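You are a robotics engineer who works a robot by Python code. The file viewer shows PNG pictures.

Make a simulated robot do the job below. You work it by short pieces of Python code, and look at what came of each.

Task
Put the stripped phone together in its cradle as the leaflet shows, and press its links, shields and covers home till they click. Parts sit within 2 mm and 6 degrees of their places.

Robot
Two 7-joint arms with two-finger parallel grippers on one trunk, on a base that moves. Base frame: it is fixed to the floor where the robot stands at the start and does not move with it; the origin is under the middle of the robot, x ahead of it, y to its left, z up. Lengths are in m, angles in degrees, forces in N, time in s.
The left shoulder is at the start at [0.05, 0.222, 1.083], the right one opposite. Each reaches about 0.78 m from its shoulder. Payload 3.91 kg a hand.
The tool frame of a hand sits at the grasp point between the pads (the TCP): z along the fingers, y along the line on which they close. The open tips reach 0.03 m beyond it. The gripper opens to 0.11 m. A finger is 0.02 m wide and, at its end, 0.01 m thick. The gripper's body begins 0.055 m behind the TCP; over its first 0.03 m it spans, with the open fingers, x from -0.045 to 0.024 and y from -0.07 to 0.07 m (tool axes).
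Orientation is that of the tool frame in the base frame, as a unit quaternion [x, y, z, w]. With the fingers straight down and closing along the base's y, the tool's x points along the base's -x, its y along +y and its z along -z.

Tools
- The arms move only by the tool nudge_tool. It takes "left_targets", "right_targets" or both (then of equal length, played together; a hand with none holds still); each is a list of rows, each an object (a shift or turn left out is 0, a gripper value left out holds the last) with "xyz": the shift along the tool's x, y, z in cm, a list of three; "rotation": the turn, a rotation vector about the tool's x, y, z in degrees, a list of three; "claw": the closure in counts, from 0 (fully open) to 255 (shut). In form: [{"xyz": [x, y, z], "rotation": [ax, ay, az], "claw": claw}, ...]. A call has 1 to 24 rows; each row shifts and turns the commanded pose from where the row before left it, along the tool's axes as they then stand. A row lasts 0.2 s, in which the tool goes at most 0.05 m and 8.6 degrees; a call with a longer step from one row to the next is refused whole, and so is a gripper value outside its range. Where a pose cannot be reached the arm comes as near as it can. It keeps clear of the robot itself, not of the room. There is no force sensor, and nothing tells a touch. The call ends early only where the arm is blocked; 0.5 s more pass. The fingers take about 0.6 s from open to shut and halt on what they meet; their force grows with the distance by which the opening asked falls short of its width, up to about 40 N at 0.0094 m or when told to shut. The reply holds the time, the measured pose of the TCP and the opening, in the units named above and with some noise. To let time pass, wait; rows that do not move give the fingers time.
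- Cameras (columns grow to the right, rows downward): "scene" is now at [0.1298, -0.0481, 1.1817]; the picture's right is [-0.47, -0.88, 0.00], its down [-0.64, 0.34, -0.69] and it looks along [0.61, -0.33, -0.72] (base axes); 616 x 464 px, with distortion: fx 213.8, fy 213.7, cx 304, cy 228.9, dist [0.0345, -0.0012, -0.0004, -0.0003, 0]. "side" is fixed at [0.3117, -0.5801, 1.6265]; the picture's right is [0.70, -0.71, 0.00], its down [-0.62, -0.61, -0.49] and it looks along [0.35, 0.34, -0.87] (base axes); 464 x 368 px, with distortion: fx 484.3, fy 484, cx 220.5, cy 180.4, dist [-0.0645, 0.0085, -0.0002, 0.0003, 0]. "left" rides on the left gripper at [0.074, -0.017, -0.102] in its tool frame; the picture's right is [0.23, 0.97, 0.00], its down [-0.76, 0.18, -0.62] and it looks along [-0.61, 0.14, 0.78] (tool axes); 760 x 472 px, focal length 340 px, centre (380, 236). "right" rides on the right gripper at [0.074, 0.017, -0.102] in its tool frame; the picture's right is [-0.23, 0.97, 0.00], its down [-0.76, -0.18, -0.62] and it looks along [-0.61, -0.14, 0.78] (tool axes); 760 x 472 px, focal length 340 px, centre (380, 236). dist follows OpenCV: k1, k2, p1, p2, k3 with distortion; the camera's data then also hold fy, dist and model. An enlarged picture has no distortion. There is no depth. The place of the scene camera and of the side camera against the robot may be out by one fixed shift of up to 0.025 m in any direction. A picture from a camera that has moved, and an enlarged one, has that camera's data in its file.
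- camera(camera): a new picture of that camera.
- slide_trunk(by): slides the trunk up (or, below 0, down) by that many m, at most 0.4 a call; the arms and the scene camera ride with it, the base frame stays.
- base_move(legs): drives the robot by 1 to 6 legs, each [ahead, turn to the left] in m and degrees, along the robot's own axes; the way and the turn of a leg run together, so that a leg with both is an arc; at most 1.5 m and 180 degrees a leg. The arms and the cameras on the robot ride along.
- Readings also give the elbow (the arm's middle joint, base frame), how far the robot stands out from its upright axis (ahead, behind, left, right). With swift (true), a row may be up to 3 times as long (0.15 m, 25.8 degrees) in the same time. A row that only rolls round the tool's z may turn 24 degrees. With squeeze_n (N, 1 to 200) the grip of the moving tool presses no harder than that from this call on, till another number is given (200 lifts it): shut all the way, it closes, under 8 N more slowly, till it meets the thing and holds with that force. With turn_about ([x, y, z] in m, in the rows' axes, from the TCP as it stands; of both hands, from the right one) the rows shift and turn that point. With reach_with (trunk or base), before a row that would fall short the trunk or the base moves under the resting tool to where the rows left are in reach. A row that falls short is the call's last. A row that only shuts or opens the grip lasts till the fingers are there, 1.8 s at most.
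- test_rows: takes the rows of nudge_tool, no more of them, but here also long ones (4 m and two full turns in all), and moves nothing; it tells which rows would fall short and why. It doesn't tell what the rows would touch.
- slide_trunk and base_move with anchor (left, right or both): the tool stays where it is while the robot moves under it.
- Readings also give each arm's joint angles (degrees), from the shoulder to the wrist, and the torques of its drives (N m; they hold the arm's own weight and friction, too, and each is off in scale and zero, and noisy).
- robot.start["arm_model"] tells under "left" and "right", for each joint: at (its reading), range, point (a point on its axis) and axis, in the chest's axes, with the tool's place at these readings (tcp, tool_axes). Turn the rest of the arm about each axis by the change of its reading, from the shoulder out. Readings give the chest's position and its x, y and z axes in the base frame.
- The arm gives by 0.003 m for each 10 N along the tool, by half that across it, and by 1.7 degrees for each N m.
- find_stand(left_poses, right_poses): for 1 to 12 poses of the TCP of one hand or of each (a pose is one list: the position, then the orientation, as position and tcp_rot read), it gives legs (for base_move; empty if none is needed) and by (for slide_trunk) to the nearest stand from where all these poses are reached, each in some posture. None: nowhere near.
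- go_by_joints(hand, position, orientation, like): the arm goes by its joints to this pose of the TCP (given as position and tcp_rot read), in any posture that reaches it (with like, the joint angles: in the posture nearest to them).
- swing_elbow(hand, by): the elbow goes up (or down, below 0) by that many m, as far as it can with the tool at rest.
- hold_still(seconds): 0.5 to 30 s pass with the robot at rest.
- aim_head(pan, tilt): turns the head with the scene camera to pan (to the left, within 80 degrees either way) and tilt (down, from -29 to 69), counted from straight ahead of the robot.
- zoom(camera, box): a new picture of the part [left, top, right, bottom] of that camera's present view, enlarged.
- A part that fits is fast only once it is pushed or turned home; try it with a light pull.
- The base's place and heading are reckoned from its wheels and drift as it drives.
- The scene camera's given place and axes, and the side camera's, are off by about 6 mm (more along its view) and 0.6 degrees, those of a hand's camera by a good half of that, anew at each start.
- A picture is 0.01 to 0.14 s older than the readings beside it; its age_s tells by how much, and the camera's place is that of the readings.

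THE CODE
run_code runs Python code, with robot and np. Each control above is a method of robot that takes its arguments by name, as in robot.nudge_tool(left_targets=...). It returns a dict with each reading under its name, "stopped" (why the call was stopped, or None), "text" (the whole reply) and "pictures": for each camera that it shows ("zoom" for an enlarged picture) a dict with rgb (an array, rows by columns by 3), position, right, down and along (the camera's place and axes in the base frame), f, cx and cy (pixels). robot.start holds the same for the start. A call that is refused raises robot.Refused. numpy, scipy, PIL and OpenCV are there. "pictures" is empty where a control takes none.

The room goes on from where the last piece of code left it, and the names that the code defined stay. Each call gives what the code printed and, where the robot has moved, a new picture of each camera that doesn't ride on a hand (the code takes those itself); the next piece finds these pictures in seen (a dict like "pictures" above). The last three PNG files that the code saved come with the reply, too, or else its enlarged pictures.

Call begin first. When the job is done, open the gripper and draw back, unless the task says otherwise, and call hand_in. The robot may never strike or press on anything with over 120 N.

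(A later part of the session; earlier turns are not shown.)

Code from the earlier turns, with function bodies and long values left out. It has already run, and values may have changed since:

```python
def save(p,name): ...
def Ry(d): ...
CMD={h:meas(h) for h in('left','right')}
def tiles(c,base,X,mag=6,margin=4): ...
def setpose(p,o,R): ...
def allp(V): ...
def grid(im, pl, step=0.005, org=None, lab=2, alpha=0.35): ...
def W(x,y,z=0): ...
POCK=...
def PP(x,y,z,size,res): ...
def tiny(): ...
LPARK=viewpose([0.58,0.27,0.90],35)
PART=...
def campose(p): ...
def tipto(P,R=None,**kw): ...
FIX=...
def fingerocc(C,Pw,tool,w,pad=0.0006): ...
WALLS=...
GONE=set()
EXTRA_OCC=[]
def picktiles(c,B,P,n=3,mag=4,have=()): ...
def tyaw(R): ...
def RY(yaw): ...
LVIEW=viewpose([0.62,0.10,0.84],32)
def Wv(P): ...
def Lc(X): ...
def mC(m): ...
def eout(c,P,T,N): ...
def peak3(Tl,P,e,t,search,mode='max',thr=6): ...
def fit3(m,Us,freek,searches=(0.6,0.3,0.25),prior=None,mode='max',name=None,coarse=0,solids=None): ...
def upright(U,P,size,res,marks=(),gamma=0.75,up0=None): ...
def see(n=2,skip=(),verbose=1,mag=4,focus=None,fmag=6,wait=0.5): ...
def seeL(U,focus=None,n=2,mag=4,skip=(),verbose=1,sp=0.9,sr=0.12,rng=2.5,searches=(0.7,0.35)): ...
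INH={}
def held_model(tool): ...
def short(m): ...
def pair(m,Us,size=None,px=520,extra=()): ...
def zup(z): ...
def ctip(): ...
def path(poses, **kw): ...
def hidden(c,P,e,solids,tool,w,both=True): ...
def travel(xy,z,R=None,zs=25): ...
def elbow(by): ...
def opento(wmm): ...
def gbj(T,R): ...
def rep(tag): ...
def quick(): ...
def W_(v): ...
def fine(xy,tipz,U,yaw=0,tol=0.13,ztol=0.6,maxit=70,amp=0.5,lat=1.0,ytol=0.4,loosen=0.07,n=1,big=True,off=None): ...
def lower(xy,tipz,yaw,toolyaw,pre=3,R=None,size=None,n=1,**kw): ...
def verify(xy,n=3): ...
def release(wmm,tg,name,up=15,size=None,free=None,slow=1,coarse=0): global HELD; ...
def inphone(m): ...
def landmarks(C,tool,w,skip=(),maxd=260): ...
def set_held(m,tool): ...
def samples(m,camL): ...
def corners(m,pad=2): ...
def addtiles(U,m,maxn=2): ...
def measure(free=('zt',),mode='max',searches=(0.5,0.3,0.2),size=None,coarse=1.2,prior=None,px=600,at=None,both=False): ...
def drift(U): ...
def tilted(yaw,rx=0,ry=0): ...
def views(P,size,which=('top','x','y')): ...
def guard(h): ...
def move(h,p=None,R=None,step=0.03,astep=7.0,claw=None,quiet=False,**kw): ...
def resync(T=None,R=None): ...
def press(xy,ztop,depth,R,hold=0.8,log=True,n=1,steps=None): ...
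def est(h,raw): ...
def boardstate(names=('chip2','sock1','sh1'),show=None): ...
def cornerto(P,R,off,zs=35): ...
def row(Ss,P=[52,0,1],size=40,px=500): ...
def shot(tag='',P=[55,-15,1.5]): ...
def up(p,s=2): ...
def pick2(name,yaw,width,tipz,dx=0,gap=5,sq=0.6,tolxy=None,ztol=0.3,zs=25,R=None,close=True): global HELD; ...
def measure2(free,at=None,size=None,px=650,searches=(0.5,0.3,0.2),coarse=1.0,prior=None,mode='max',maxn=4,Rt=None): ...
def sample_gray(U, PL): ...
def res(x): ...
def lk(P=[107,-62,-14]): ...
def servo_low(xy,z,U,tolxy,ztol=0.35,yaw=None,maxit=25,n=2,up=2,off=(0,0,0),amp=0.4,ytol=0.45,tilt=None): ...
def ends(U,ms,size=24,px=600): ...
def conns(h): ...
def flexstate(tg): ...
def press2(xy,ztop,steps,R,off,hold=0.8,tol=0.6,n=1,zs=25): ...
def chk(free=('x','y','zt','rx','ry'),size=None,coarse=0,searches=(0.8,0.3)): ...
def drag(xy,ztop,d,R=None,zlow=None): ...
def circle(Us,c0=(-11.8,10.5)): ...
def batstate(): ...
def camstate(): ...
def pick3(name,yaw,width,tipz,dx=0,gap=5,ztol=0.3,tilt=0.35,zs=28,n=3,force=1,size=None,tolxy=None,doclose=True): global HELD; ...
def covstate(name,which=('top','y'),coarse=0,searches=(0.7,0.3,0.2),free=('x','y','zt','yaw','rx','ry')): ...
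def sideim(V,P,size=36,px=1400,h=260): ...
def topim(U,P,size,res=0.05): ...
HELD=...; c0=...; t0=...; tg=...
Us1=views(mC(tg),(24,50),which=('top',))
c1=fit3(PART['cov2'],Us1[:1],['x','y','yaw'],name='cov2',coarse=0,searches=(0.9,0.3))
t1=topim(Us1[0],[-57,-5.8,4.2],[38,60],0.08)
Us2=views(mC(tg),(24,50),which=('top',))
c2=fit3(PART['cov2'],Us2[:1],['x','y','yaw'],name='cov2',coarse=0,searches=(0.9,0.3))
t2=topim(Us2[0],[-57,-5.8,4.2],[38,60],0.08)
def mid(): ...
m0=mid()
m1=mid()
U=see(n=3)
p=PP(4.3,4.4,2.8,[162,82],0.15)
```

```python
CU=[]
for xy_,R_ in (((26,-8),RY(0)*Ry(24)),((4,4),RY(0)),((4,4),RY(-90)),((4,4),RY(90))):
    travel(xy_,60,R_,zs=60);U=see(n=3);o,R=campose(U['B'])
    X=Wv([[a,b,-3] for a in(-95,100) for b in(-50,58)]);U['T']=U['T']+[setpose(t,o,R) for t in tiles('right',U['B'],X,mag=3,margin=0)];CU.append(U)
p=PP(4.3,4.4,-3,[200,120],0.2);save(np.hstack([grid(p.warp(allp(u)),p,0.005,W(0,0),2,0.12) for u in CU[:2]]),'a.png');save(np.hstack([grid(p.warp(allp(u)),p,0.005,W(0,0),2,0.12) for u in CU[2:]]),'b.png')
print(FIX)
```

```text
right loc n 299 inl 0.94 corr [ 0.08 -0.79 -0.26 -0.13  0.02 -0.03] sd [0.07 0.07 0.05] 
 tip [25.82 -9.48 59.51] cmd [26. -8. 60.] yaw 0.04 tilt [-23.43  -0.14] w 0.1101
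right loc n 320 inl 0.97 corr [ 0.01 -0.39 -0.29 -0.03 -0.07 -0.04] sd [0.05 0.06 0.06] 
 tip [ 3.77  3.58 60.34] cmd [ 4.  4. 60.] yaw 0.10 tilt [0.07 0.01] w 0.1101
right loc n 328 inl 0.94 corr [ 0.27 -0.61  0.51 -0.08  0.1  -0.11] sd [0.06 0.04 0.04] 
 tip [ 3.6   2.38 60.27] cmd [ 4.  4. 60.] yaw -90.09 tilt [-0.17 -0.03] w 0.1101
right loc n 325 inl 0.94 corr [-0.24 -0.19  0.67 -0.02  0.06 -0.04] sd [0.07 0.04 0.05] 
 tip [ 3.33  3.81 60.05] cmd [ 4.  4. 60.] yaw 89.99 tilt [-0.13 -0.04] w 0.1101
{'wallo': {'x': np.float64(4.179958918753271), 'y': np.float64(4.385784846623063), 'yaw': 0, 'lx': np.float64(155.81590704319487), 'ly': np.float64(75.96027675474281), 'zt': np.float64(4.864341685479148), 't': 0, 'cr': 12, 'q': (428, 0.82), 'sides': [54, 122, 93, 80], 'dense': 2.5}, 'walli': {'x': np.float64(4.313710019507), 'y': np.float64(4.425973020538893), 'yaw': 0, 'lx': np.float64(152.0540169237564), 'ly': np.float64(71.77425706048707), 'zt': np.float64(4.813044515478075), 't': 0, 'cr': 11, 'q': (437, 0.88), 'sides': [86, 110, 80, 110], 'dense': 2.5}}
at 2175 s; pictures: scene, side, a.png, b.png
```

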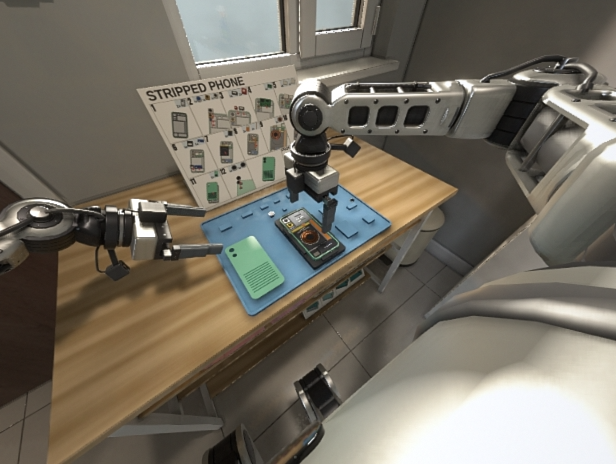

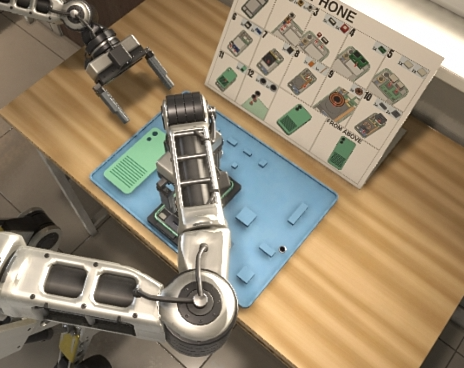

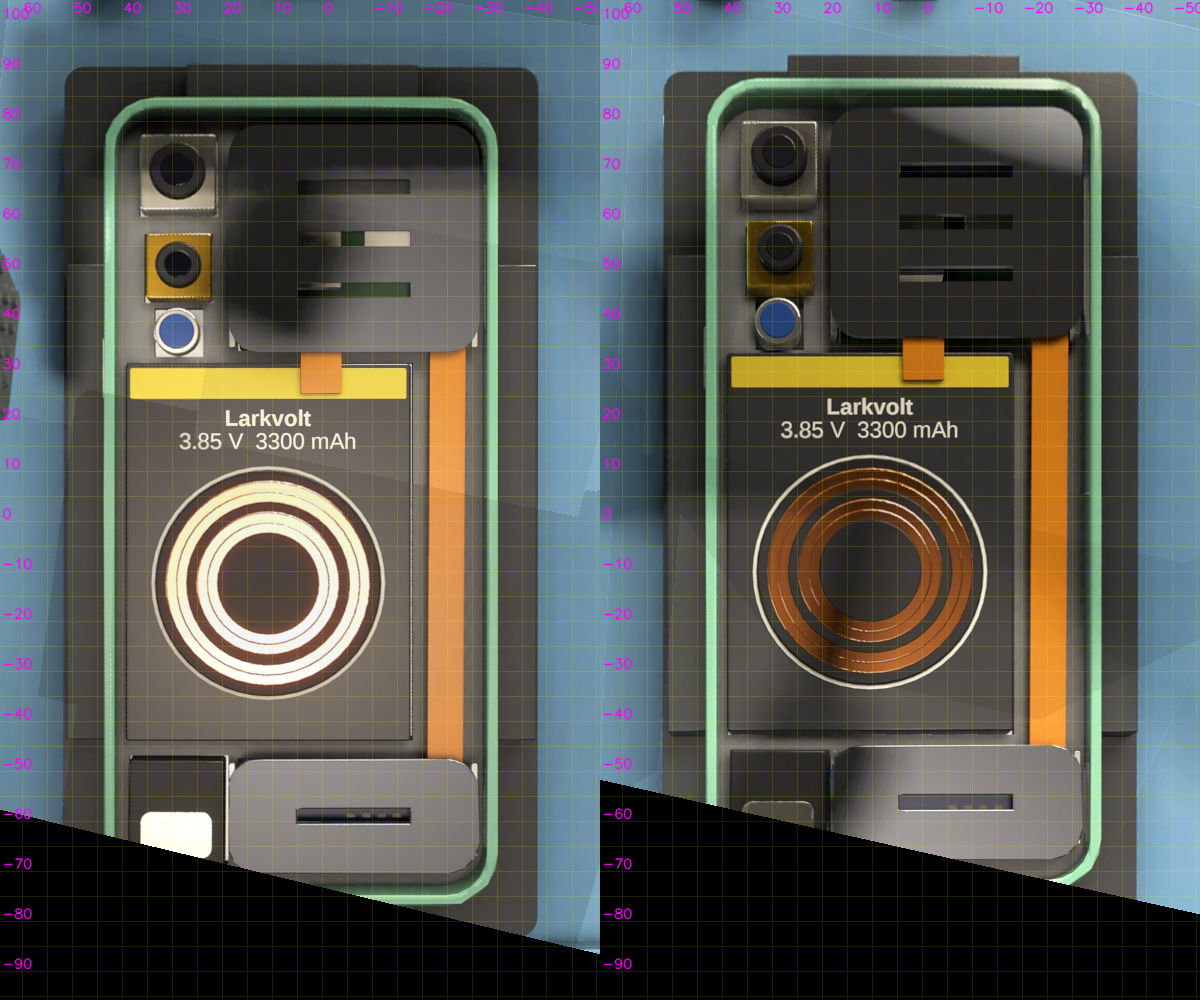

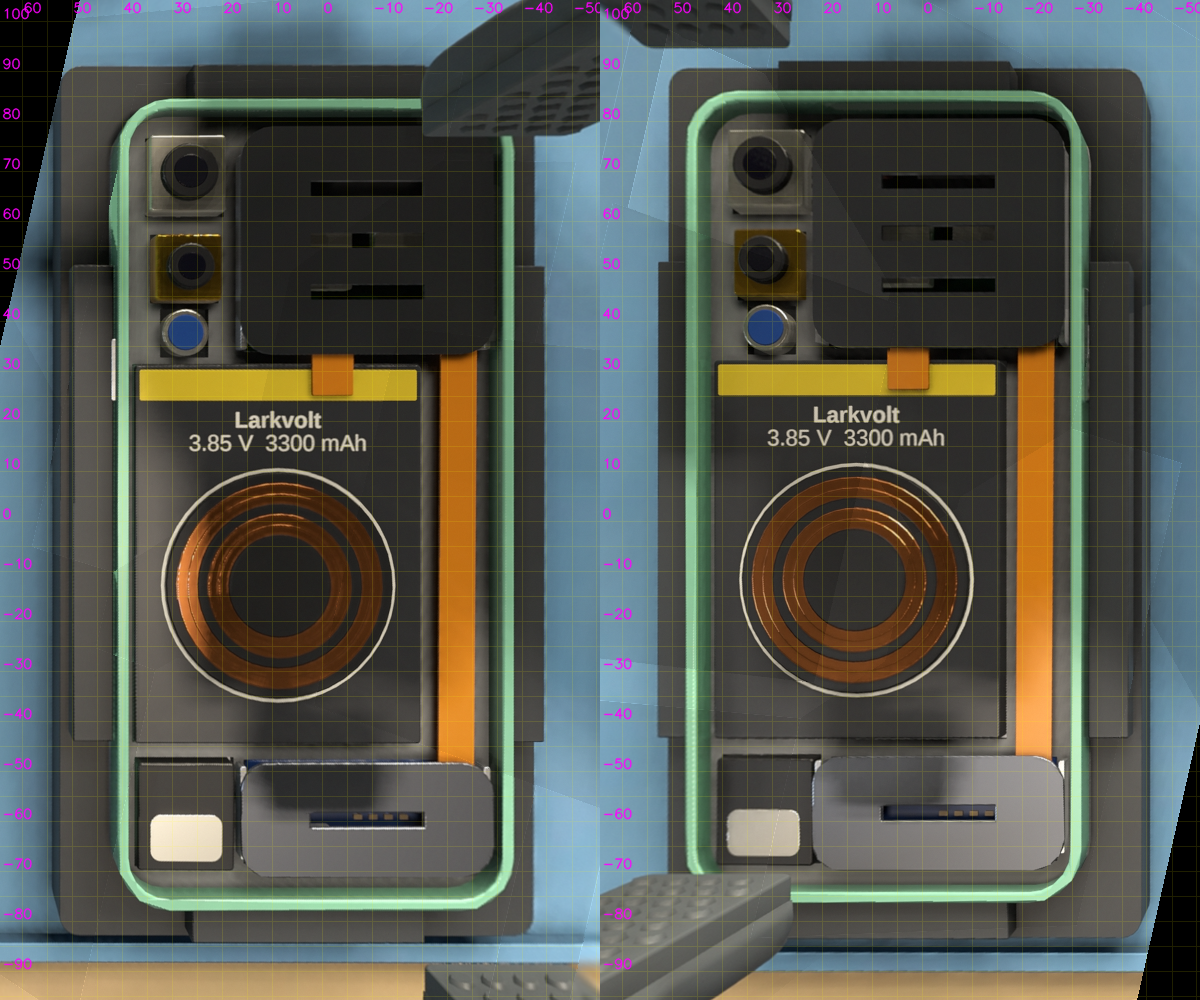

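```python
CR={'crL':dict(x=4.3,y=46.9,yaw=0,lx=93.6,ly=8,zt=-0.4,t=4.2,b=0.15,cr=1.5),
    'crR':dict(x=4.3,y=-38.2,yaw=0,lx=93.6,ly=8,zt=-0.4,t=4.2,b=0.15,cr=1.5),
    'crT':dict(x=86.7,y=4.4,yaw=0,lx=8,ly=45.6,zt=-0.4,t=4.2,b=0.15,cr=1.5),
    'crB':dict(x=-78.1,y=4.4,yaw=0,lx=8,ly=45.6,zt=-0.4,t=4.2,b=0.15,cr=1.5),
    'crP':dict(x=4.3,y=4.4,yaw=0,lx=172.8,ly=93,zt=-4.6,t=12.2,b=0.3,cr=6)}
V=seeL(CU[-1],n=3,focus=[30,47,-2]);ims=[]
for k,m in CR.items():
    sol=[v for kk,v in CR.items() if kk!=k]+WALLS
    g=fit3(m,CU+[V],['x','y','zt','lx','ly','yaw'],solids=sol,searches=(1.0,0.4,0.25),prior=dict(lx=0.6,ly=0.6,zt=1,yaw=0.3));print(k,short(g),'lx %.2f ly %.2f'%(g['lx'],g['ly']));m.update(g)
save(np.hstack([upright(u,np.array([4.3,4.4,-3]),200,200/780,[(m,(255,0,0)) for m in CR.values()])[:779,:779] for u in CU[1:3]]),'a.png')
```

```text
left loc n 336 inl 0.94 corr [ 0.14 -0.11 -1.07  0.06 -0.12  0.01] sd [0.33 0.32 0.24] 
crL x=4.14 y=46.84 zt=-0.44 yaw=-0.11 zb=-4.64 n[19, 18, 19, 17, 14] inl[19, 4, 13, 13, 7] sd[0.03, 0.03, 0.04, 0.06, 0.05, 0.05] lx 93.77 ly 8.74
crR x=4.08 y=-38.12 zt=0.57 yaw=-0.06 zb=-3.63 n[20, 19, 17, 31, 0] inl[13, 7, 16, 27, 0] sd[0.03, 0.03, 0.06, 0.07, 0.06, 0.05] lx 93.41 ly 8.22
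crT x=85.92 y=4.05 zt=0.86 yaw=-0.17 zb=-3.34 n[19, 16, 11, 15, 8] inl[17, 16, 10, 15, 4] sd[0.3, 0.04, 0.05, 0.59, 0.08, 0.09] lx 7.97 ly 45.49
crB x=-78.09 y=4.29 zt=0.62 yaw=-0.05 zb=-3.58 n[0, 0, 15, 14, 0] inl[0, 0, 15, 14, 0] sd[0.31, 0.05, 0.17, 0.59, 0.12, 0.12] lx 8.00 ly 46.01
crP x=5.38 y=4.20 zt=-5.21 yaw=-0.08 zb=-17.41 n[6, 6, 14, 17, 23] inl[6, 5, 14, 16, 19] sd[0.3, 0.03, 0.05, 0.59, 0.06, 0.03] lx 172.85 ly 92.10
at 2175 s; pictures: a.png
```

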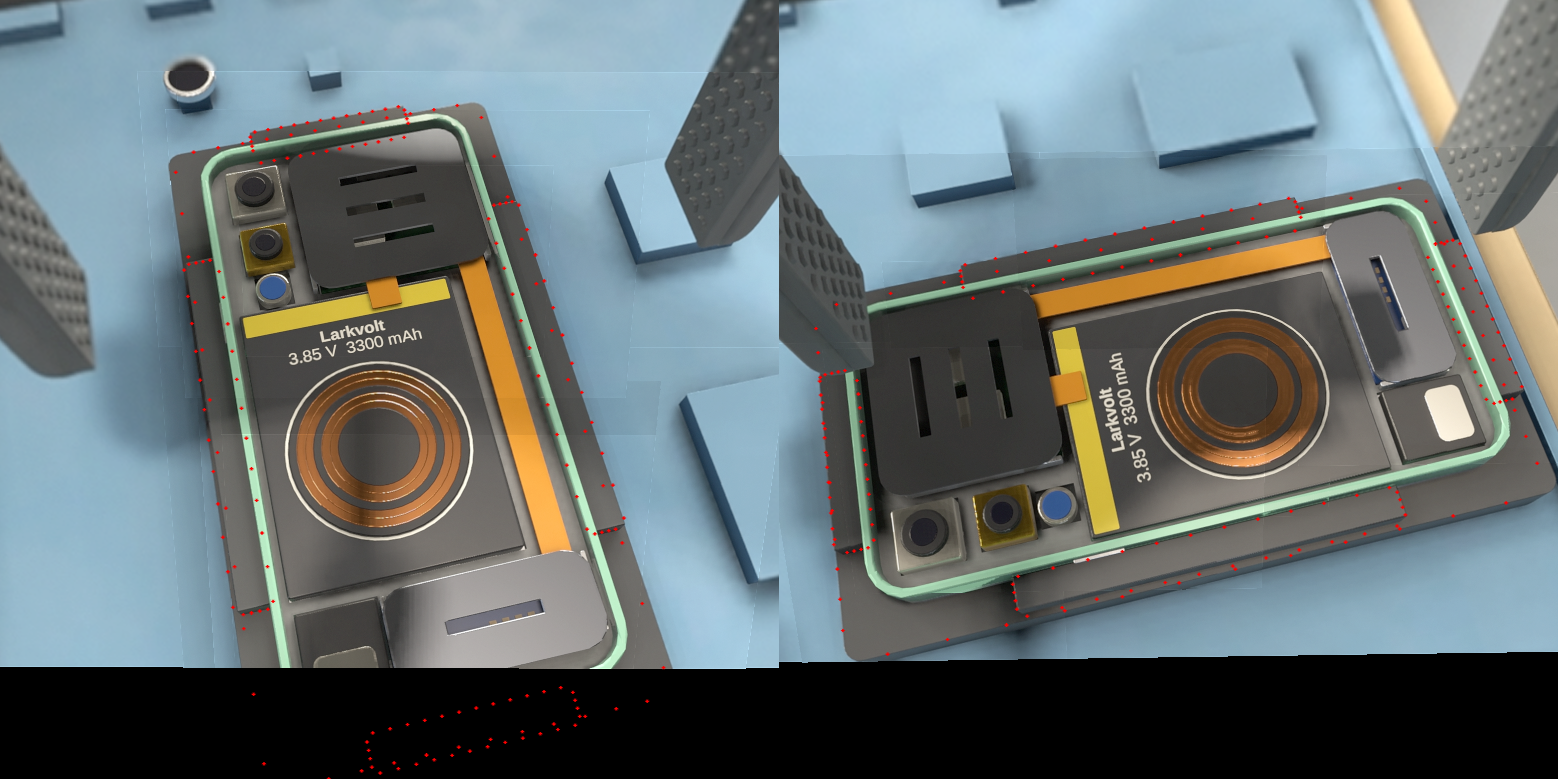

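```python
CR['crL'].update(x=4.1,y=46.5,lx=93.5,ly=8.0,zt=0.65,t=5.7,yaw=-0.05);CR['crR'].update(x=4.1,y=-38.0,lx=93.5,ly=8,zt=0.65,t=5.7,yaw=-0.05)
CR['crT'].update(x=86.15,y=4.2,lx=8,ly=45.6,zt=0.65,t=5.7,yaw=-0.05);CR['crB'].update(x=-78.1,y=4.3,lx=8,ly=45.6,zt=0.65,t=5.7,yaw=-0.05)
CR['crP'].update(x=4.05,y=4.25,lx=172.3,ly=92.4,zt=-5.1,t=11.8,yaw=-0.05)
for k,m in CR.items():
    sol=[v for kk,v in CR.items() if kk!=k]+WALLS
    g=fit3(m,CU+[V],['x','y','zt','lx','ly'],solids=sol,searches=(0.5,0.3,0.25),prior=dict(x=0.3,y=0.3,lx=0.3,ly=0.3,zt=0.3));print(k,short(g),'lx %.2f ly %.2f'%(g['lx'],g['ly']));m.update(g)
for k,m in CR.items():
    FIX[k]=m
    if not any(m is q for q in EXTRA_OCC): EXTRA_OCC.append(m)
print(len(EXTRA_OCC))
skip=[k for k in list(PART)+['p_'+k for k in POCK]+['wallo','walli']]
travel((4,4),25,RY(0),zs=60);U1=see(n=3);U2=see(n=3,skip=skip);tiny()
```

```text
crL x=4.18 y=46.54 zt=0.91 yaw=-0.05 zb=-4.79 n[20, 19, 32, 18, 24] inl[11, 14, 29, 16, 13] sd[0.03, 0.02, 0.04, 0.05, 0.05] lx 93.17 ly 7.61
crR x=4.04 y=-38.05 zt=0.82 yaw=-0.05 zb=-4.88 n[19, 19, 18, 31, 0] inl[8, 16, 16, 27, 0] sd[0.03, 0.03, 0.06, 0.07, 0.06] lx 93.29 ly 7.97
crT x=85.96 y=4.05 zt=0.85 yaw=-0.05 zb=-4.85 n[18, 16, 14, 16, 12] inl[16, 16, 14, 16, 7] sd[0.14, 0.04, 0.04, 0.27, 0.07] lx 7.91 ly 45.49
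crB x=-78.00 y=4.29 zt=0.88 yaw=-0.05 zb=-4.82 n[0, 0, 14, 13, 0] inl[0, 0, 14, 13, 0] sd[0.15, 0.08, 0.17, 0.27, 0.15] lx 7.95 ly 45.43
crP x=4.05 y=4.21 zt=-5.64 yaw=-0.05 zb=-17.44 n[0, 0, 12, 12, 11] inl[0, 0, 12, 12, 11] sd[0.3, 0.03, 0.05, 0.3, 0.06] lx 172.30 ly 92.10
5
right loc n 333 inl 0.97 corr [ 0.28 -0.43  0.47 -0.07 -0.09 -0.11] sd [0.03 0.03 0.05] 
 tip [ 4.52  2.45 24.84] cmd [ 4.  4. 25.] yaw -0.07 tilt [ 0.15 -0.04] w 0.1101
right loc n 30 inl 0.97 corr [-0.19 -0.79 -0.19 -0.08  0.04 -0.06] sd [0.13 0.07 0.17] 
 tip [ 3.77  2.02 24.09] cmd [ 4.  4. 25.] yaw -0.03 tilt [ 0.02 -0.13] w 0.1101
at 2180 s; pictures: scene, side, t.png
```

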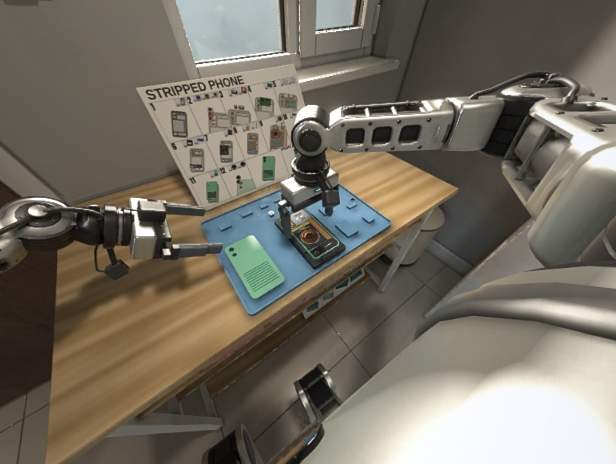

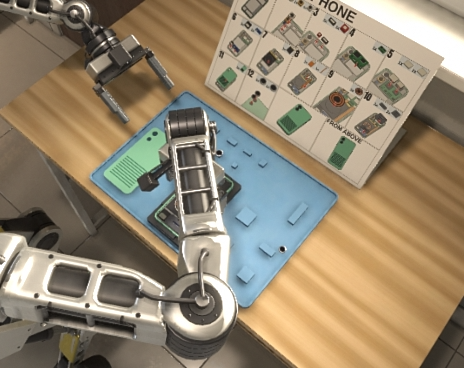

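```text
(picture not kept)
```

```python
def seg(a,b,n_out,step=2.5):
    a,b=np.array(a,float),np.array(b,float);L=np.linalg.norm(b-a);return [(a+(b-a)*s,(b-a)/L,np.array(n_out,float)) for s in np.linspace(0,1,max(2,int(L/step)))]
SEG=(seg([-40,50.35,.9],[49,50.35,.9],[0,1,1])+seg([-40,-42.0,.85],[49,-42.0,.85],[0,-1,1])+seg([56,50.3,-5.6],[85,50.3,-5.6],[0,1,1])+seg([58,-41.9,-5.6],[85,-41.9,-5.6],[0,-1,1])
    +seg([89.9,-17,.85],[89.9,25,.85],[1,0,1],1.5)+seg([90.1,31,-5.6],[90.1,46,-5.6],[1,0,1],1.5)+seg([90.1,-37,-5.6],[90.1,-23,-5.6],[1,0,1],1.5)
    +seg([-42.5,44,.9],[-42.5,49.5,.9],[-1,0,1],1)+seg([-42.5,-41,.9],[-42.5,-35.5,.9],[-1,0,1],1)+seg([50.7,44,.9],[50.7,49.5,.9],[1,0,1],1)+seg([50.7,-41,.9],[50.7,-35.5,.9],[1,0,1],1))
def record(U,SEG):
    c=Lc(U['B']['position']);P,T,N=[np.array([s[i] for s in SEG]) for i in range(3)];e=eout(c,P,T,N)
    ok=~fingerocc(Wv(c),Wv(P),U['tool'],U['w'],0.001);o,R=campose(U['B'])
    U['T']=U['T']+[setpose(t,o,R) for t in picktiles('right',U['B'],Wv(P[ok]),8,4,())];out=[]
    for p_,t_,e_ in zip(P[ok],T[ok],e[ok]):
        X=peak3(U['T'],p_,e_,t_,0.7,'max')
        if X is not None: out.append((X,t_,e_,'max',0.06,'rec'))
    return out
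_landmarks=landmarks;REC=None
def landmarks(C,tool,w,skip=(),maxd=260):
    if REC is None or maxd>300: return _landmarks(C,tool,w,skip,maxd)
    c=Lc(C);P=np.array([l[0] for l in REC]);e=np.array([l[2] for l in REC]);sol=[]
    if HELD: h=held_model(tool);sol=[dict(h,**({'r':h['r']+0.5} if 'r' in h else {'lx':h['lx']+1,'ly':h['ly']+1}))]
    ok=~hidden(c,P,e,sol,tool,w);return [l for l,o in zip(REC,ok) if o]
opento(77);travel((4.2,4.4),6.5,RY(0));U=see(n=4);REC0=record(U,SEG);print(len(REC0))
for dz in (0,5,15):
    travel((4.2+dz*0.2,4.4),6.5+dz,RY(0));REC=None;U1=see(n=4,verbose=0);REC=REC0;U2=see(n=5,verbose=0);REC=None;print(dz,U1['tip'].round(2),(U2['tip']-U1['tip']).round(2),U2['n'],U2['sd'].round(2),'yaw %.2f'%(tyaw(U2['tool'][1])-tyaw(U1['tool'][1])))
tiny()
```

```text
right loc n 264 inl 0.98 corr [-0.18 -0.04 -0.06  0.01 -0.07 -0.12] sd [0.03 0.02 0.04] 
 tip [4.71 3.74 6.69] cmd [4.2 4.4 6.5] yaw -0.07 tilt [0.11 0.  ] w 0.0767
54
0 [3.88 4.02 6.85] [ 0.04 -0.08  0.08] 54 [0.03 0.02 0.04] yaw 0.00
5 [ 5.67  3.57 11.85] [ 0.05 -0.13  0.01] 54 [0.03 0.03 0.05] yaw -0.01
15 [ 7.55  3.19 22.08] [ 0.   -0.08 -0.11] 54 [0.03 0.04 0.05] yaw 0.01
at 2191 s; pictures: scene, side, t.png
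```

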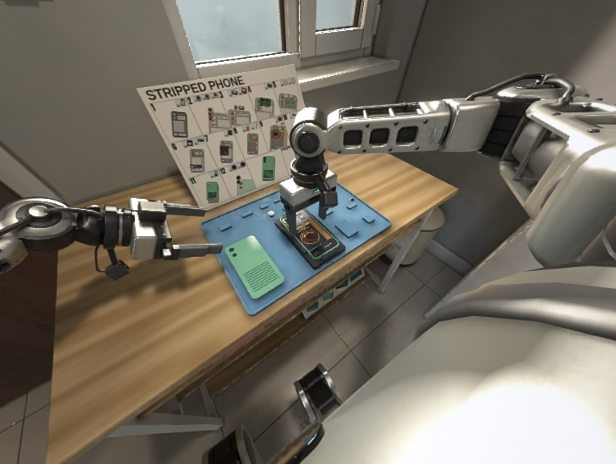

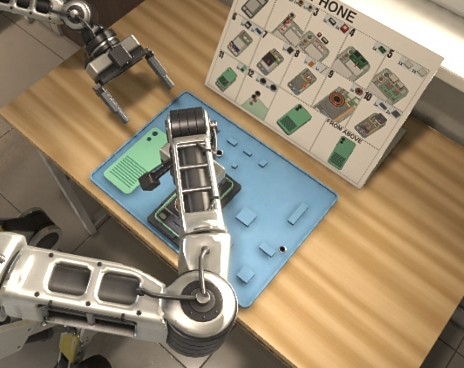

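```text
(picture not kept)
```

```python
for k in ('crP','crB','crL'): FIX.pop(k,None)
zup(35);move('left',*LPARK);opento(110)
m=PART['back'];BU=[]
for xy_,z_,R_ in (((7,155.6),30,RY(0)),((60,165),30,RY(90)),((-40,155),30,RY(90))):
    travel(xy_,z_,R_,zs=35);U=see(n=3);addtiles(U,m,maxn=6);BU.append(U)
f=fit3(m,BU,['x','y','zt','yaw'],name='back');print(short(f))
p=PP(7,158,-8.85,[170,110],0.18);save(np.hstack([grid(p.warp(allp(u)),p,0.005,W(0,0),2,0.12) for u in BU[:2]]),'a.png')
V=seeL(U,n=2,focus=[7,195,-10]);save(upright(V,np.array([7,195,-12.]),170,170/1500)[500:1000],'b.png')
```

```text
right loc n 150 inl 0.92 corr [-0.06 -0.06  0.32 -0.01 -0.07 -0.01] sd [0.11 0.08 0.1 ] 
 tip [  7.63 155.15  30.74] cmd [  7.  155.6  30. ] yaw -0.04 tilt [0.16 0.02] w 0.1098
right loc n 33 inl 1.00 corr [-0.22 -0.32  0.2  -0.02  0.04 -0.03] sd [0.09 0.09 0.14] 
 tip [ 59.26 163.98  30.52] cmd [ 60. 165.  30.] yaw 89.78 tilt [ 0.04 -0.16] w 0.1098
right loc n 40 inl 1.00 corr [ 0.57 -0.09  0.13  0.01 -0.03 -0.08] sd [0.08 0.1  0.15] 
 tip [-39.44 154.91  30.63] cmd [-40. 155.  30.] yaw 89.78 tilt [ 0.01 -0.11] w 0.1098
x=6.90 y=155.56 zt=-8.80 yaw=0.03 zb=-9.96 n[35, 43, 44] inl[31, 43, 41] sd[0.02, 0.02, 0.03, 0.03]
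left loc n 69 inl 1.00 corr [-0.86  0.05  0.07 -0.01 -0.07 -0.12] sd [0.52 0.36 0.41]
at 2204 s; pictures: scene, side, a.png, b.png
```

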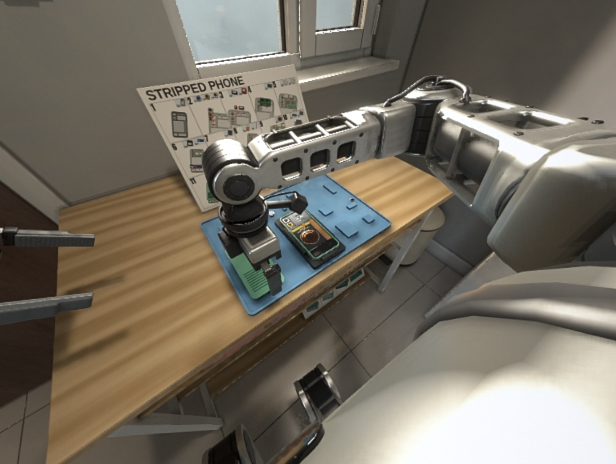

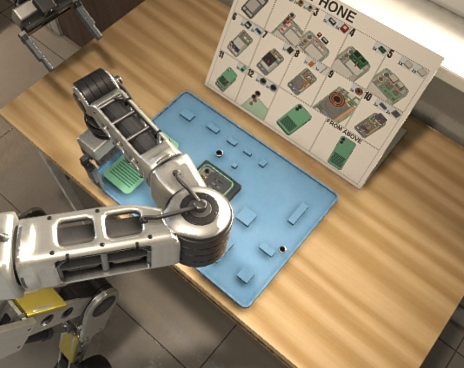

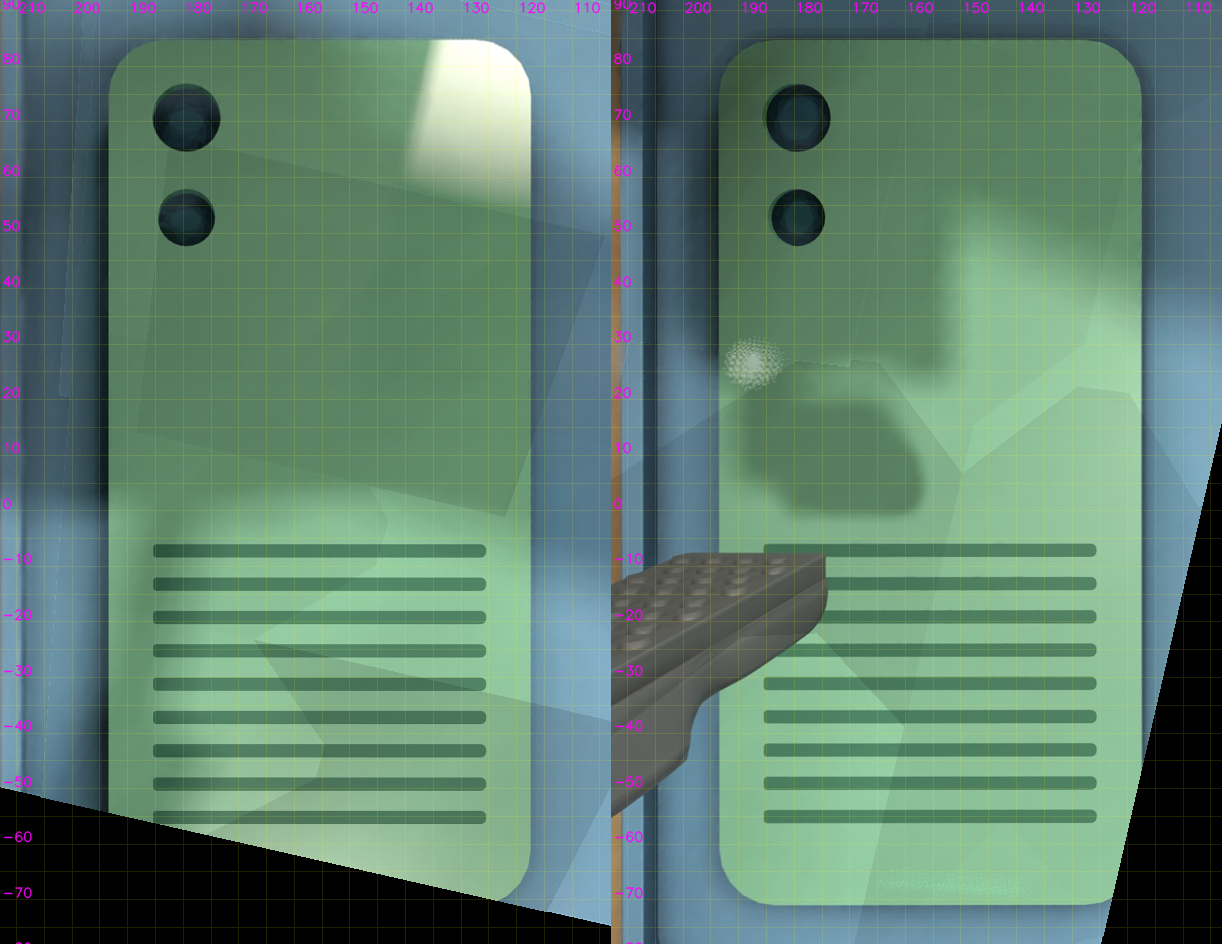

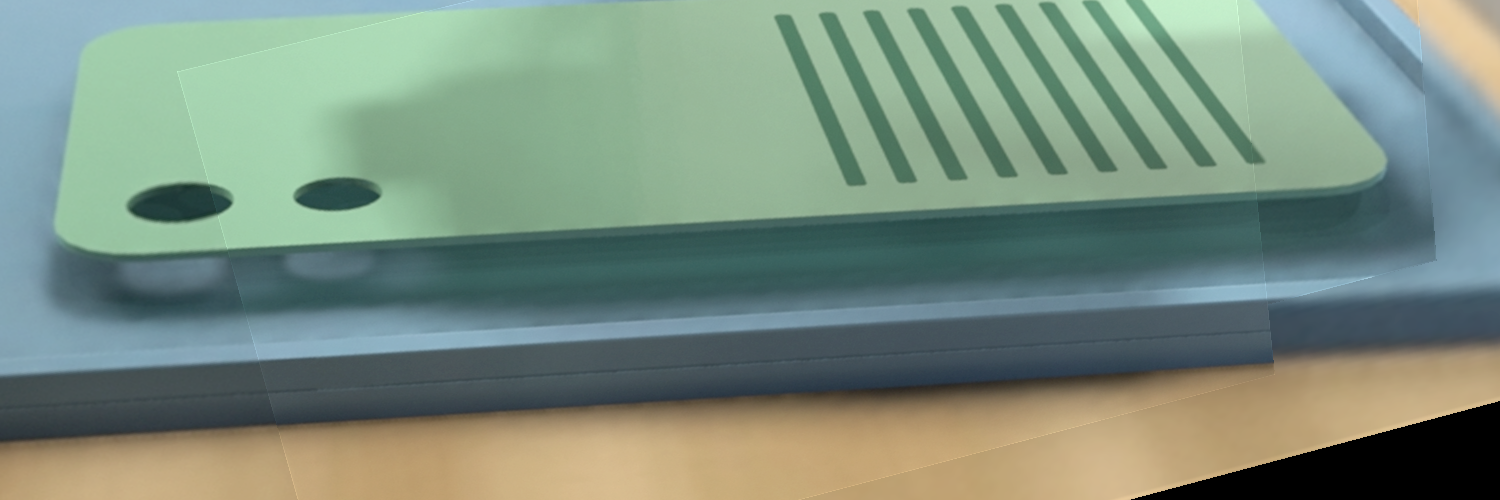

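```python
PART['back']=dict(f)
U=pick3('back',0,76,-11.6,gap=4.5,force=3.5,tilt=0.3,zs=35)
if HELD:
    path([(ctip()+[0,0,4],CMD['right'][1],5)])
    U,V,f=chk(('x','y','zt','yaw','rx','ry'),searches=(0.7,0.3),size=175)
```

```text
right loc n 136 inl 0.93 corr [-0.31 -0.16  0.65 -0.05 -0.04 -0.08] sd [0.11 0.1  0.17] 
 tip [  6.17 154.2    0.5 ] cmd [  6.9  155.56  -0.8 ] yaw 0.04 tilt [-0.03 -0.05] w 0.0807
  servo 2 ok err [0.12 0.12 0.5 ] yawerr -0.04 tip [  6.78 155.44  -6.81] tilt [-0.  -0.1] n 118 inl 0.93 sd [0.11 0.08 0.14] 
  low 1 True err [ 0.11  0.03 -0.02] yawerr -0.04 tip [  6.79 155.53 -11.58] tilt [-0.  -0.1] inl 0.98 sd [0.11 0.08 0.13]
right loc n 101 inl 0.99 corr [ 0.03 -0.46  0.77 -0.07 -0.06 -0.04] sd [0.11 0.08 0.13] 
 tip [  6.83 155.5  -11.77] cmd [  6.79 157.08 -12.6 ] yaw 0.05 tilt [-0.02 -0.15] w 0.0758
w 0.0758 off [-0.07 -0.05 -2.39]
pred x=6.96 y=155.23 zt=-5.45 yaw=-0.02 rx=0.02 ry=0.03 zb=-6.61
fit  x=7.00 y=155.29 zt=-5.33 yaw=-0.10 rx=0.49 ry=-0.00 zb=-6.49 n[18, 44] inl[17, 44] sd[0.04, 0.03, 0.03, 0.04, 0.04, 0.04] w 0.0758 above nominal tip 1.93
at 2218 s; pictures: scene, side, a.png
```

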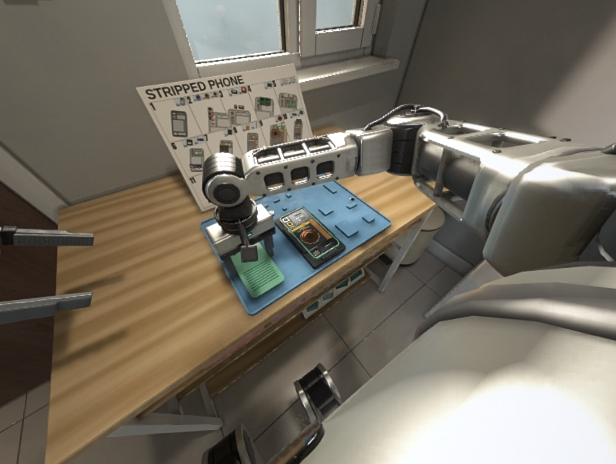

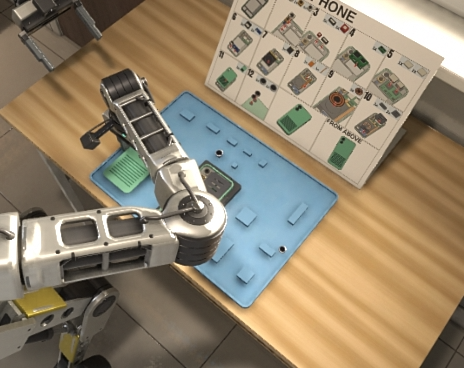

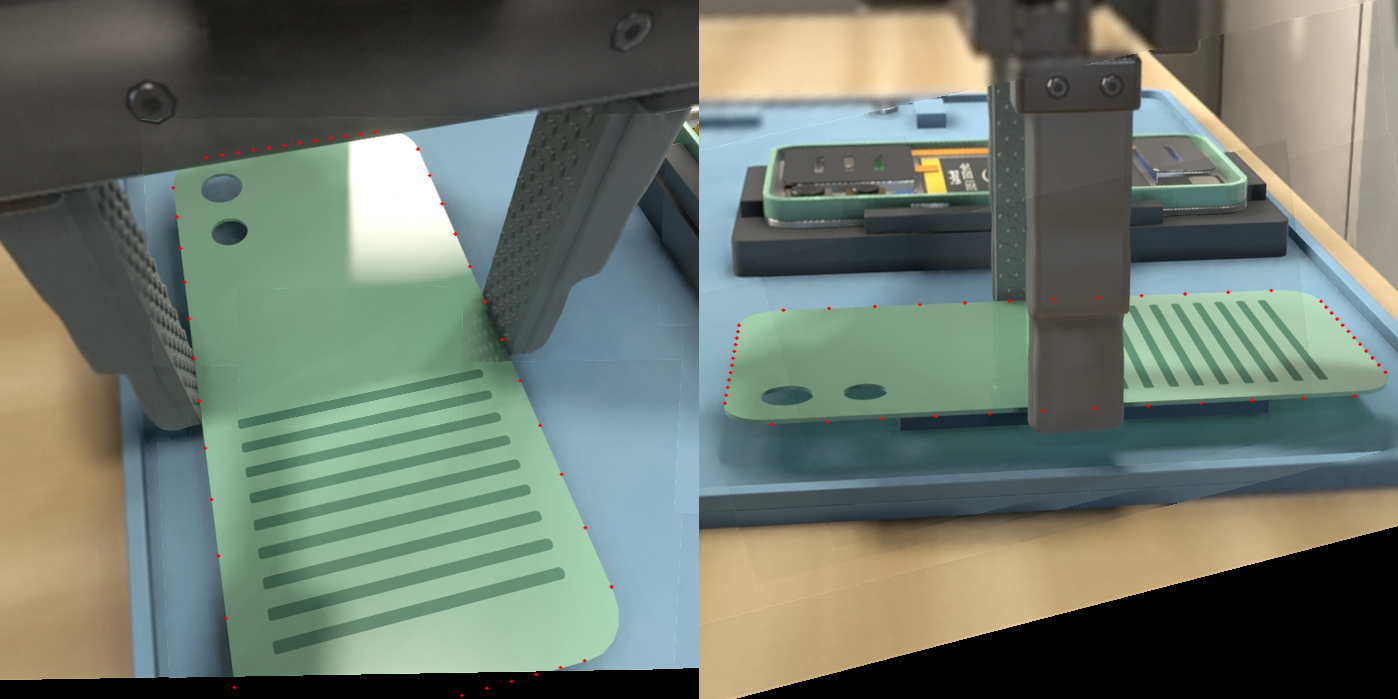

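```python
set_held(dict(f,rx=0.25),U['tool']);print(INH['off'])
xy=np.array([4.22,4.39]);p0=ctip();path([([p0[0],p0[1],24],CMD['right'][1],6)])
tipto([4.2,4.4,24],RY(0),step=0.015);tipto([4.2,4.4,16]);move('left',*LVIEW)
REC=REC0
U=see(n=5);h=held_model(U['tool']);addtiles(U,h,maxn=4);V=seeL(U,n=3,focus=mC(h));addtiles(V,h,maxn=4)
f=fit3(h,[U,V],['x','y','zt','yaw','rx','ry'],name='back',searches=(0.7,0.3));print(short(h));print(short(f),'above tip %.2f'%(f['zt']-f['t']-U['tip'][2]))
save(pair(f,[U],size=175,px=800),'a.png');save(upright(V,np.array([4,42,10.]),180,180/1560,[(f,(255,0,0))])[480:1000],'b.png')
```

```text
[-0.1064  0.0042 -2.5122]
right loc n 17 inl 0.88 corr [ 0.58 -0.64 -0.01 -0.05 -0.04 -0.03] sd [0.12 0.1  0.44] 
 tip [ 5.05  3.74 16.52] cmd [ 4.2  4.4 16. ] yaw 0.04 tilt [-0.   -0.04] w 0.0758
left loc n 287 inl 0.93 corr [ 0.49  0.25 -0.69 -0.11 -0.13  0.11] sd [0.47 0.34 0.26] 
x=5.16 y=3.75 zt=19.61 yaw=-0.06 rx=0.34 ry=-0.05 zb=18.45 n[18, 44] inl[17, 44] sd[0.04, 0.03, 0.03, 0.04, 0.04, 0.04]
x=5.05 y=4.03 zt=20.22 yaw=-0.13 rx=0.47 ry=0.02 zb=19.06 n[16, 43] inl[12, 43] sd[0.04, 0.05, 0.03, 0.06, 0.04, 0.03] above tip 2.54
at 2226 s; pictures: scene, side, a.png, b.png
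```

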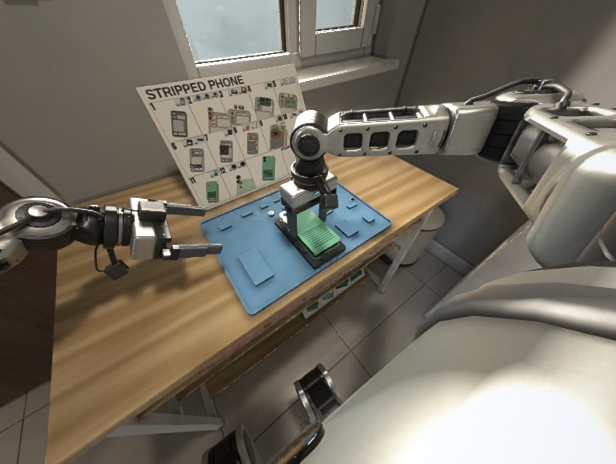

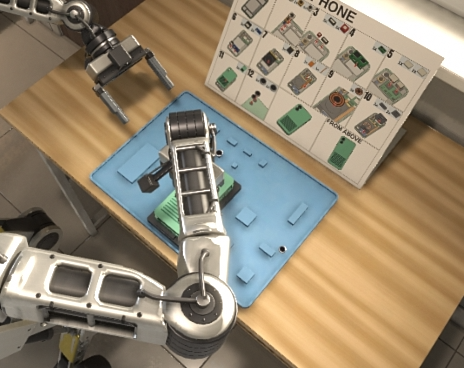

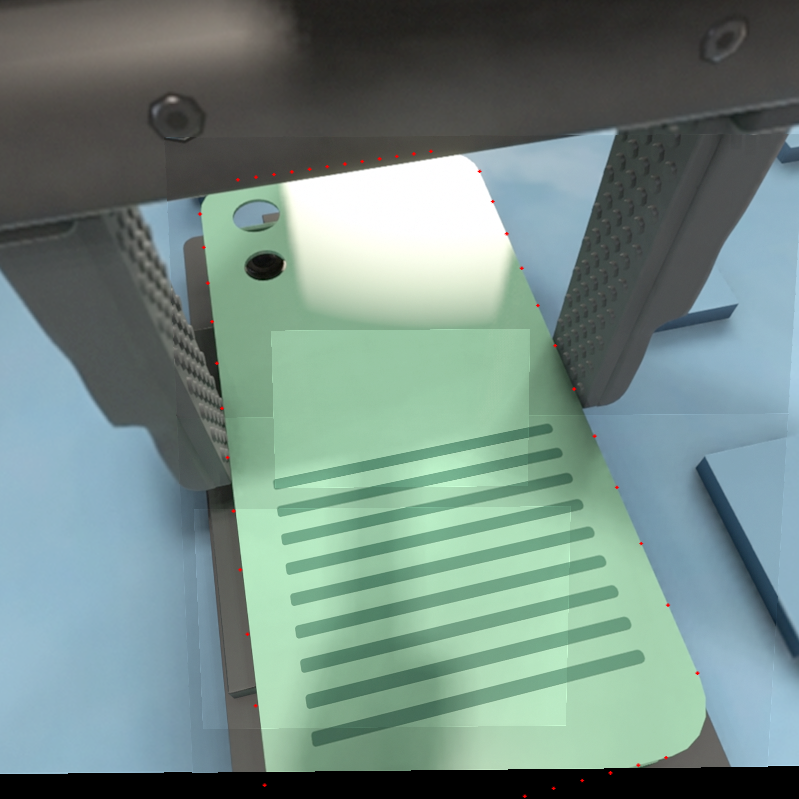

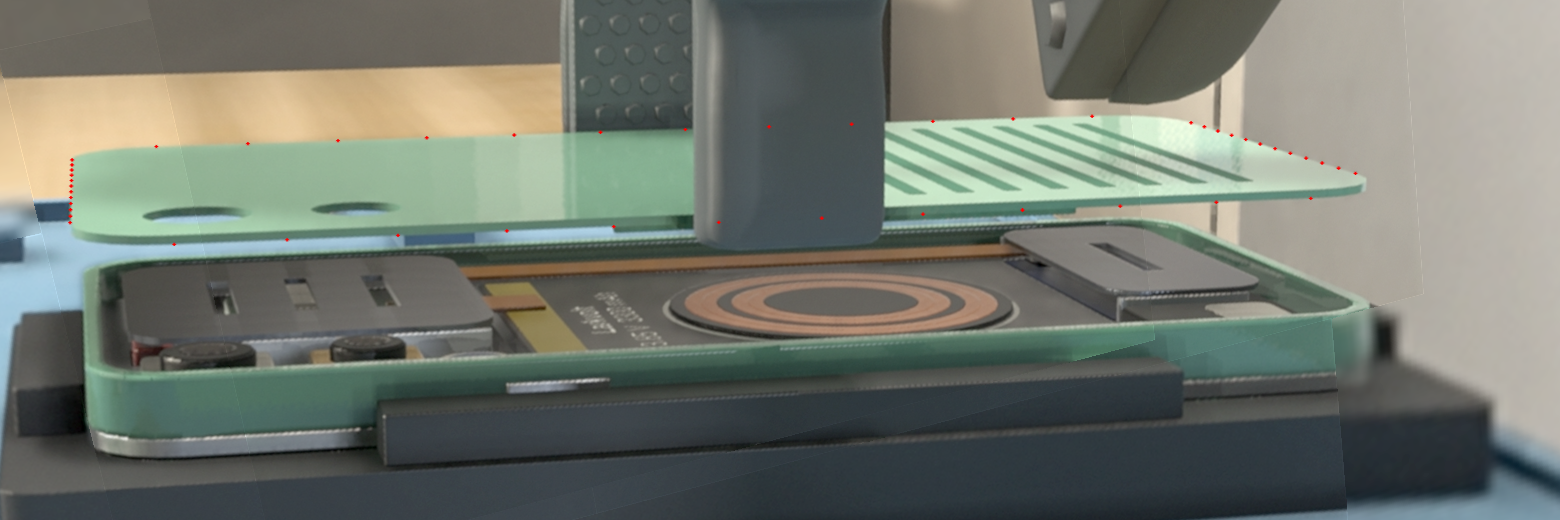

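```python
import inspect
print(HELD, INH, CMD)
print(PART['back'])
print(PART['ringA'], PART['ringB'])
tiny()
```

```text
back {'m': {'x': np.float64(6.996533069412563), 'y': np.float64(155.28676101191033), 'yaw': np.float64(-0.10399775760893555), 'lx': np.float64(155.73691059724516), 'ly': np.float64(76.00396299909909), 'zt': np.float64(-5.332111248176542), 't': np.float64(1.156031876932558), 'cr': 11, 'q': 'n[18, 44] inl[17, 44] sd[0.04, 0.03, 0.03, 0.04, 0.04, 0.04]', 'rx': 0.25, 'ry': np.float64(-0.0004793065262600232)}, 'off': array([-0.1064,  0.0042, -2.5122]), 'R': array([[-1.    , -0.0017,  0.0009],
       [-0.0017,  1.    , -0.0066],
       [-0.0008, -0.0066, -1.    ]]), 'name': 'back'} {'left': (array([ 0.637 , -0.0257,  0.8487]), Rotation.from_matrix(array([[-0.    ,  1.    ,  0.    ],
                            [ 0.5299,  0.    , -0.848 ],
                            [-0.848 ,  0.    , -0.5299]]))), 'right': (array([ 0.5689, -0.2483,  0.8178]), Rotation.from_matrix(array([[-0.9976, -0.069 ,  0.    ],
                            [-0.069 ,  0.9976,  0.    ],
                            [-0.    ,  0.    , -1.    ]])))}
{'x': np.float64(6.899394306259079), 'y': np.float64(155.55809196570084), 'yaw': np.float64(0.033087802854820485), 'lx': np.float64(155.73691059724516), 'ly': np.float64(76.00396299909909), 'zt': np.float64(-8.802842115088277), 't': np.float64(1.156031876932558), 'cr': 11, 'q': 'n[35, 43, 44] inl[31, 43, 41] sd[0.02, 0.02, 0.03, 0.03]'}
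{'x': np.float64(121.86370116293095), 'y': np.float64(42.386926920430916), 'yaw': 0, 'r': np.float64(7.90819915808654), 'zt': np.float64(-6.601708023616817), 't': np.float64(2.6763713391837243), 'q': 'n[32, 7, 33, 32, 34, 34] inl[23, 7, 25, 29, 16, 22] sd[0.02, 0.02, 0.06, 0.09, 0.02]', 'b': 0.2} {'x': 40.1, 'y': -184.55, 'yaw': 0, 'r': 6.9, 'zt': -14.0, 't': 2.8, 'q': 'n[34, 33, 31, 31, 34, 32] inl[22, 16, 22, 22, 29, 25] sd[0.02, 0.02, 0.06, 0.09, 0.02]', 'b': 0.2}
at 2226 s; pictures: t.png
```

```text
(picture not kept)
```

```python
U,V,f=chk(free=('x','y','zt','yaw','rx','ry'))
print(U['tip'],U['sd'],U['n'])
```

```text
pred x=5.16 y=3.76 zt=19.65 yaw=-0.05 rx=0.34 ry=-0.05 zb=18.49
fit  x=5.06 y=4.04 zt=20.22 yaw=-0.13 rx=0.45 ry=0.02 zb=19.07 n[16, 43] inl[12, 43] sd[0.04, 0.05, 0.03, 0.05, 0.04, 0.03] w 0.0758 above nominal tip 2.51
[ 5.0574  3.7557 16.558 ] [0.1167 0.0985 0.4415] 16
at 2227 s; pictures: scene, side, a.png
```

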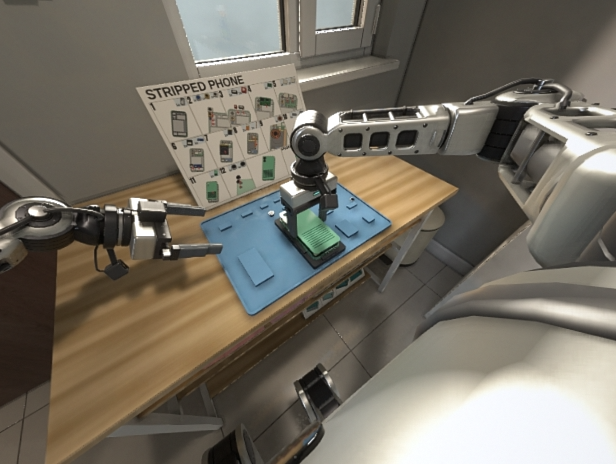

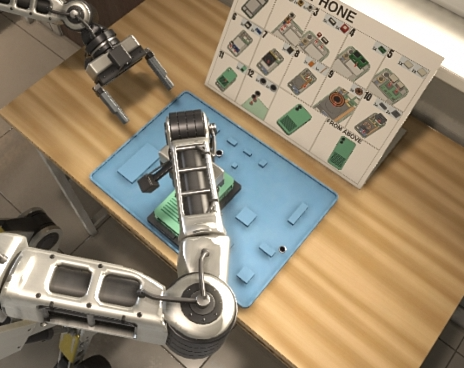

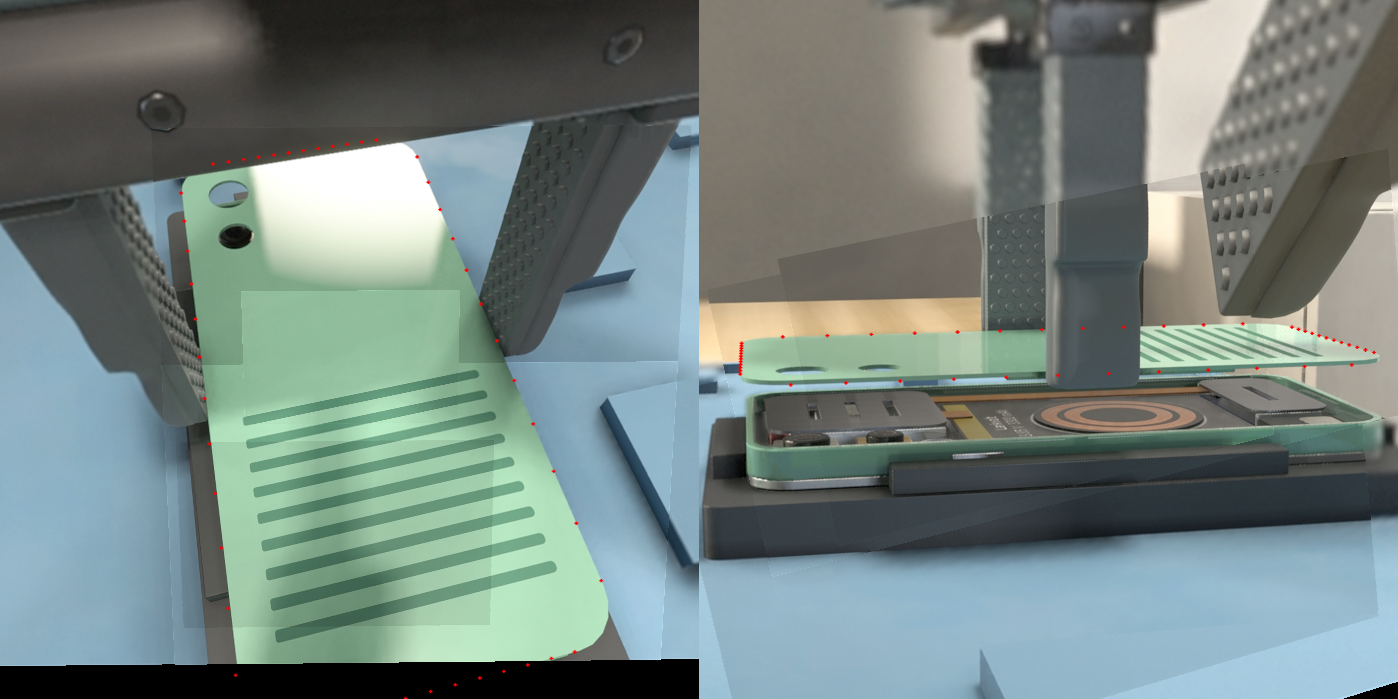

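```python
T=ctip();print(T)
path([(T+[-0.85,0.35,-9],CMD['right'][1],4)])
U,V,f=chk(free=('x','y','zt','yaw','rx','ry'))
print(U['tip'],U['sd'],U['n'])
```

```text
[ 4.2  4.4 16. ]
pred x=4.35 y=4.48 zt=10.49 yaw=0.02 rx=0.35 ry=-0.05 zb=9.34
fit  x=4.12 y=4.53 zt=10.54 yaw=0.01 rx=0.45 ry=0.03 zb=9.39 n[20, 41] inl[20, 41] sd[0.03, 0.04, 0.03, 0.04, 0.05, 0.03] w 0.0758 above nominal tip 1.98
[4.2439 4.4785 7.4034] [0.0641 0.042  0.0667] 35
at 2228 s; pictures: scene, side, a.png
```

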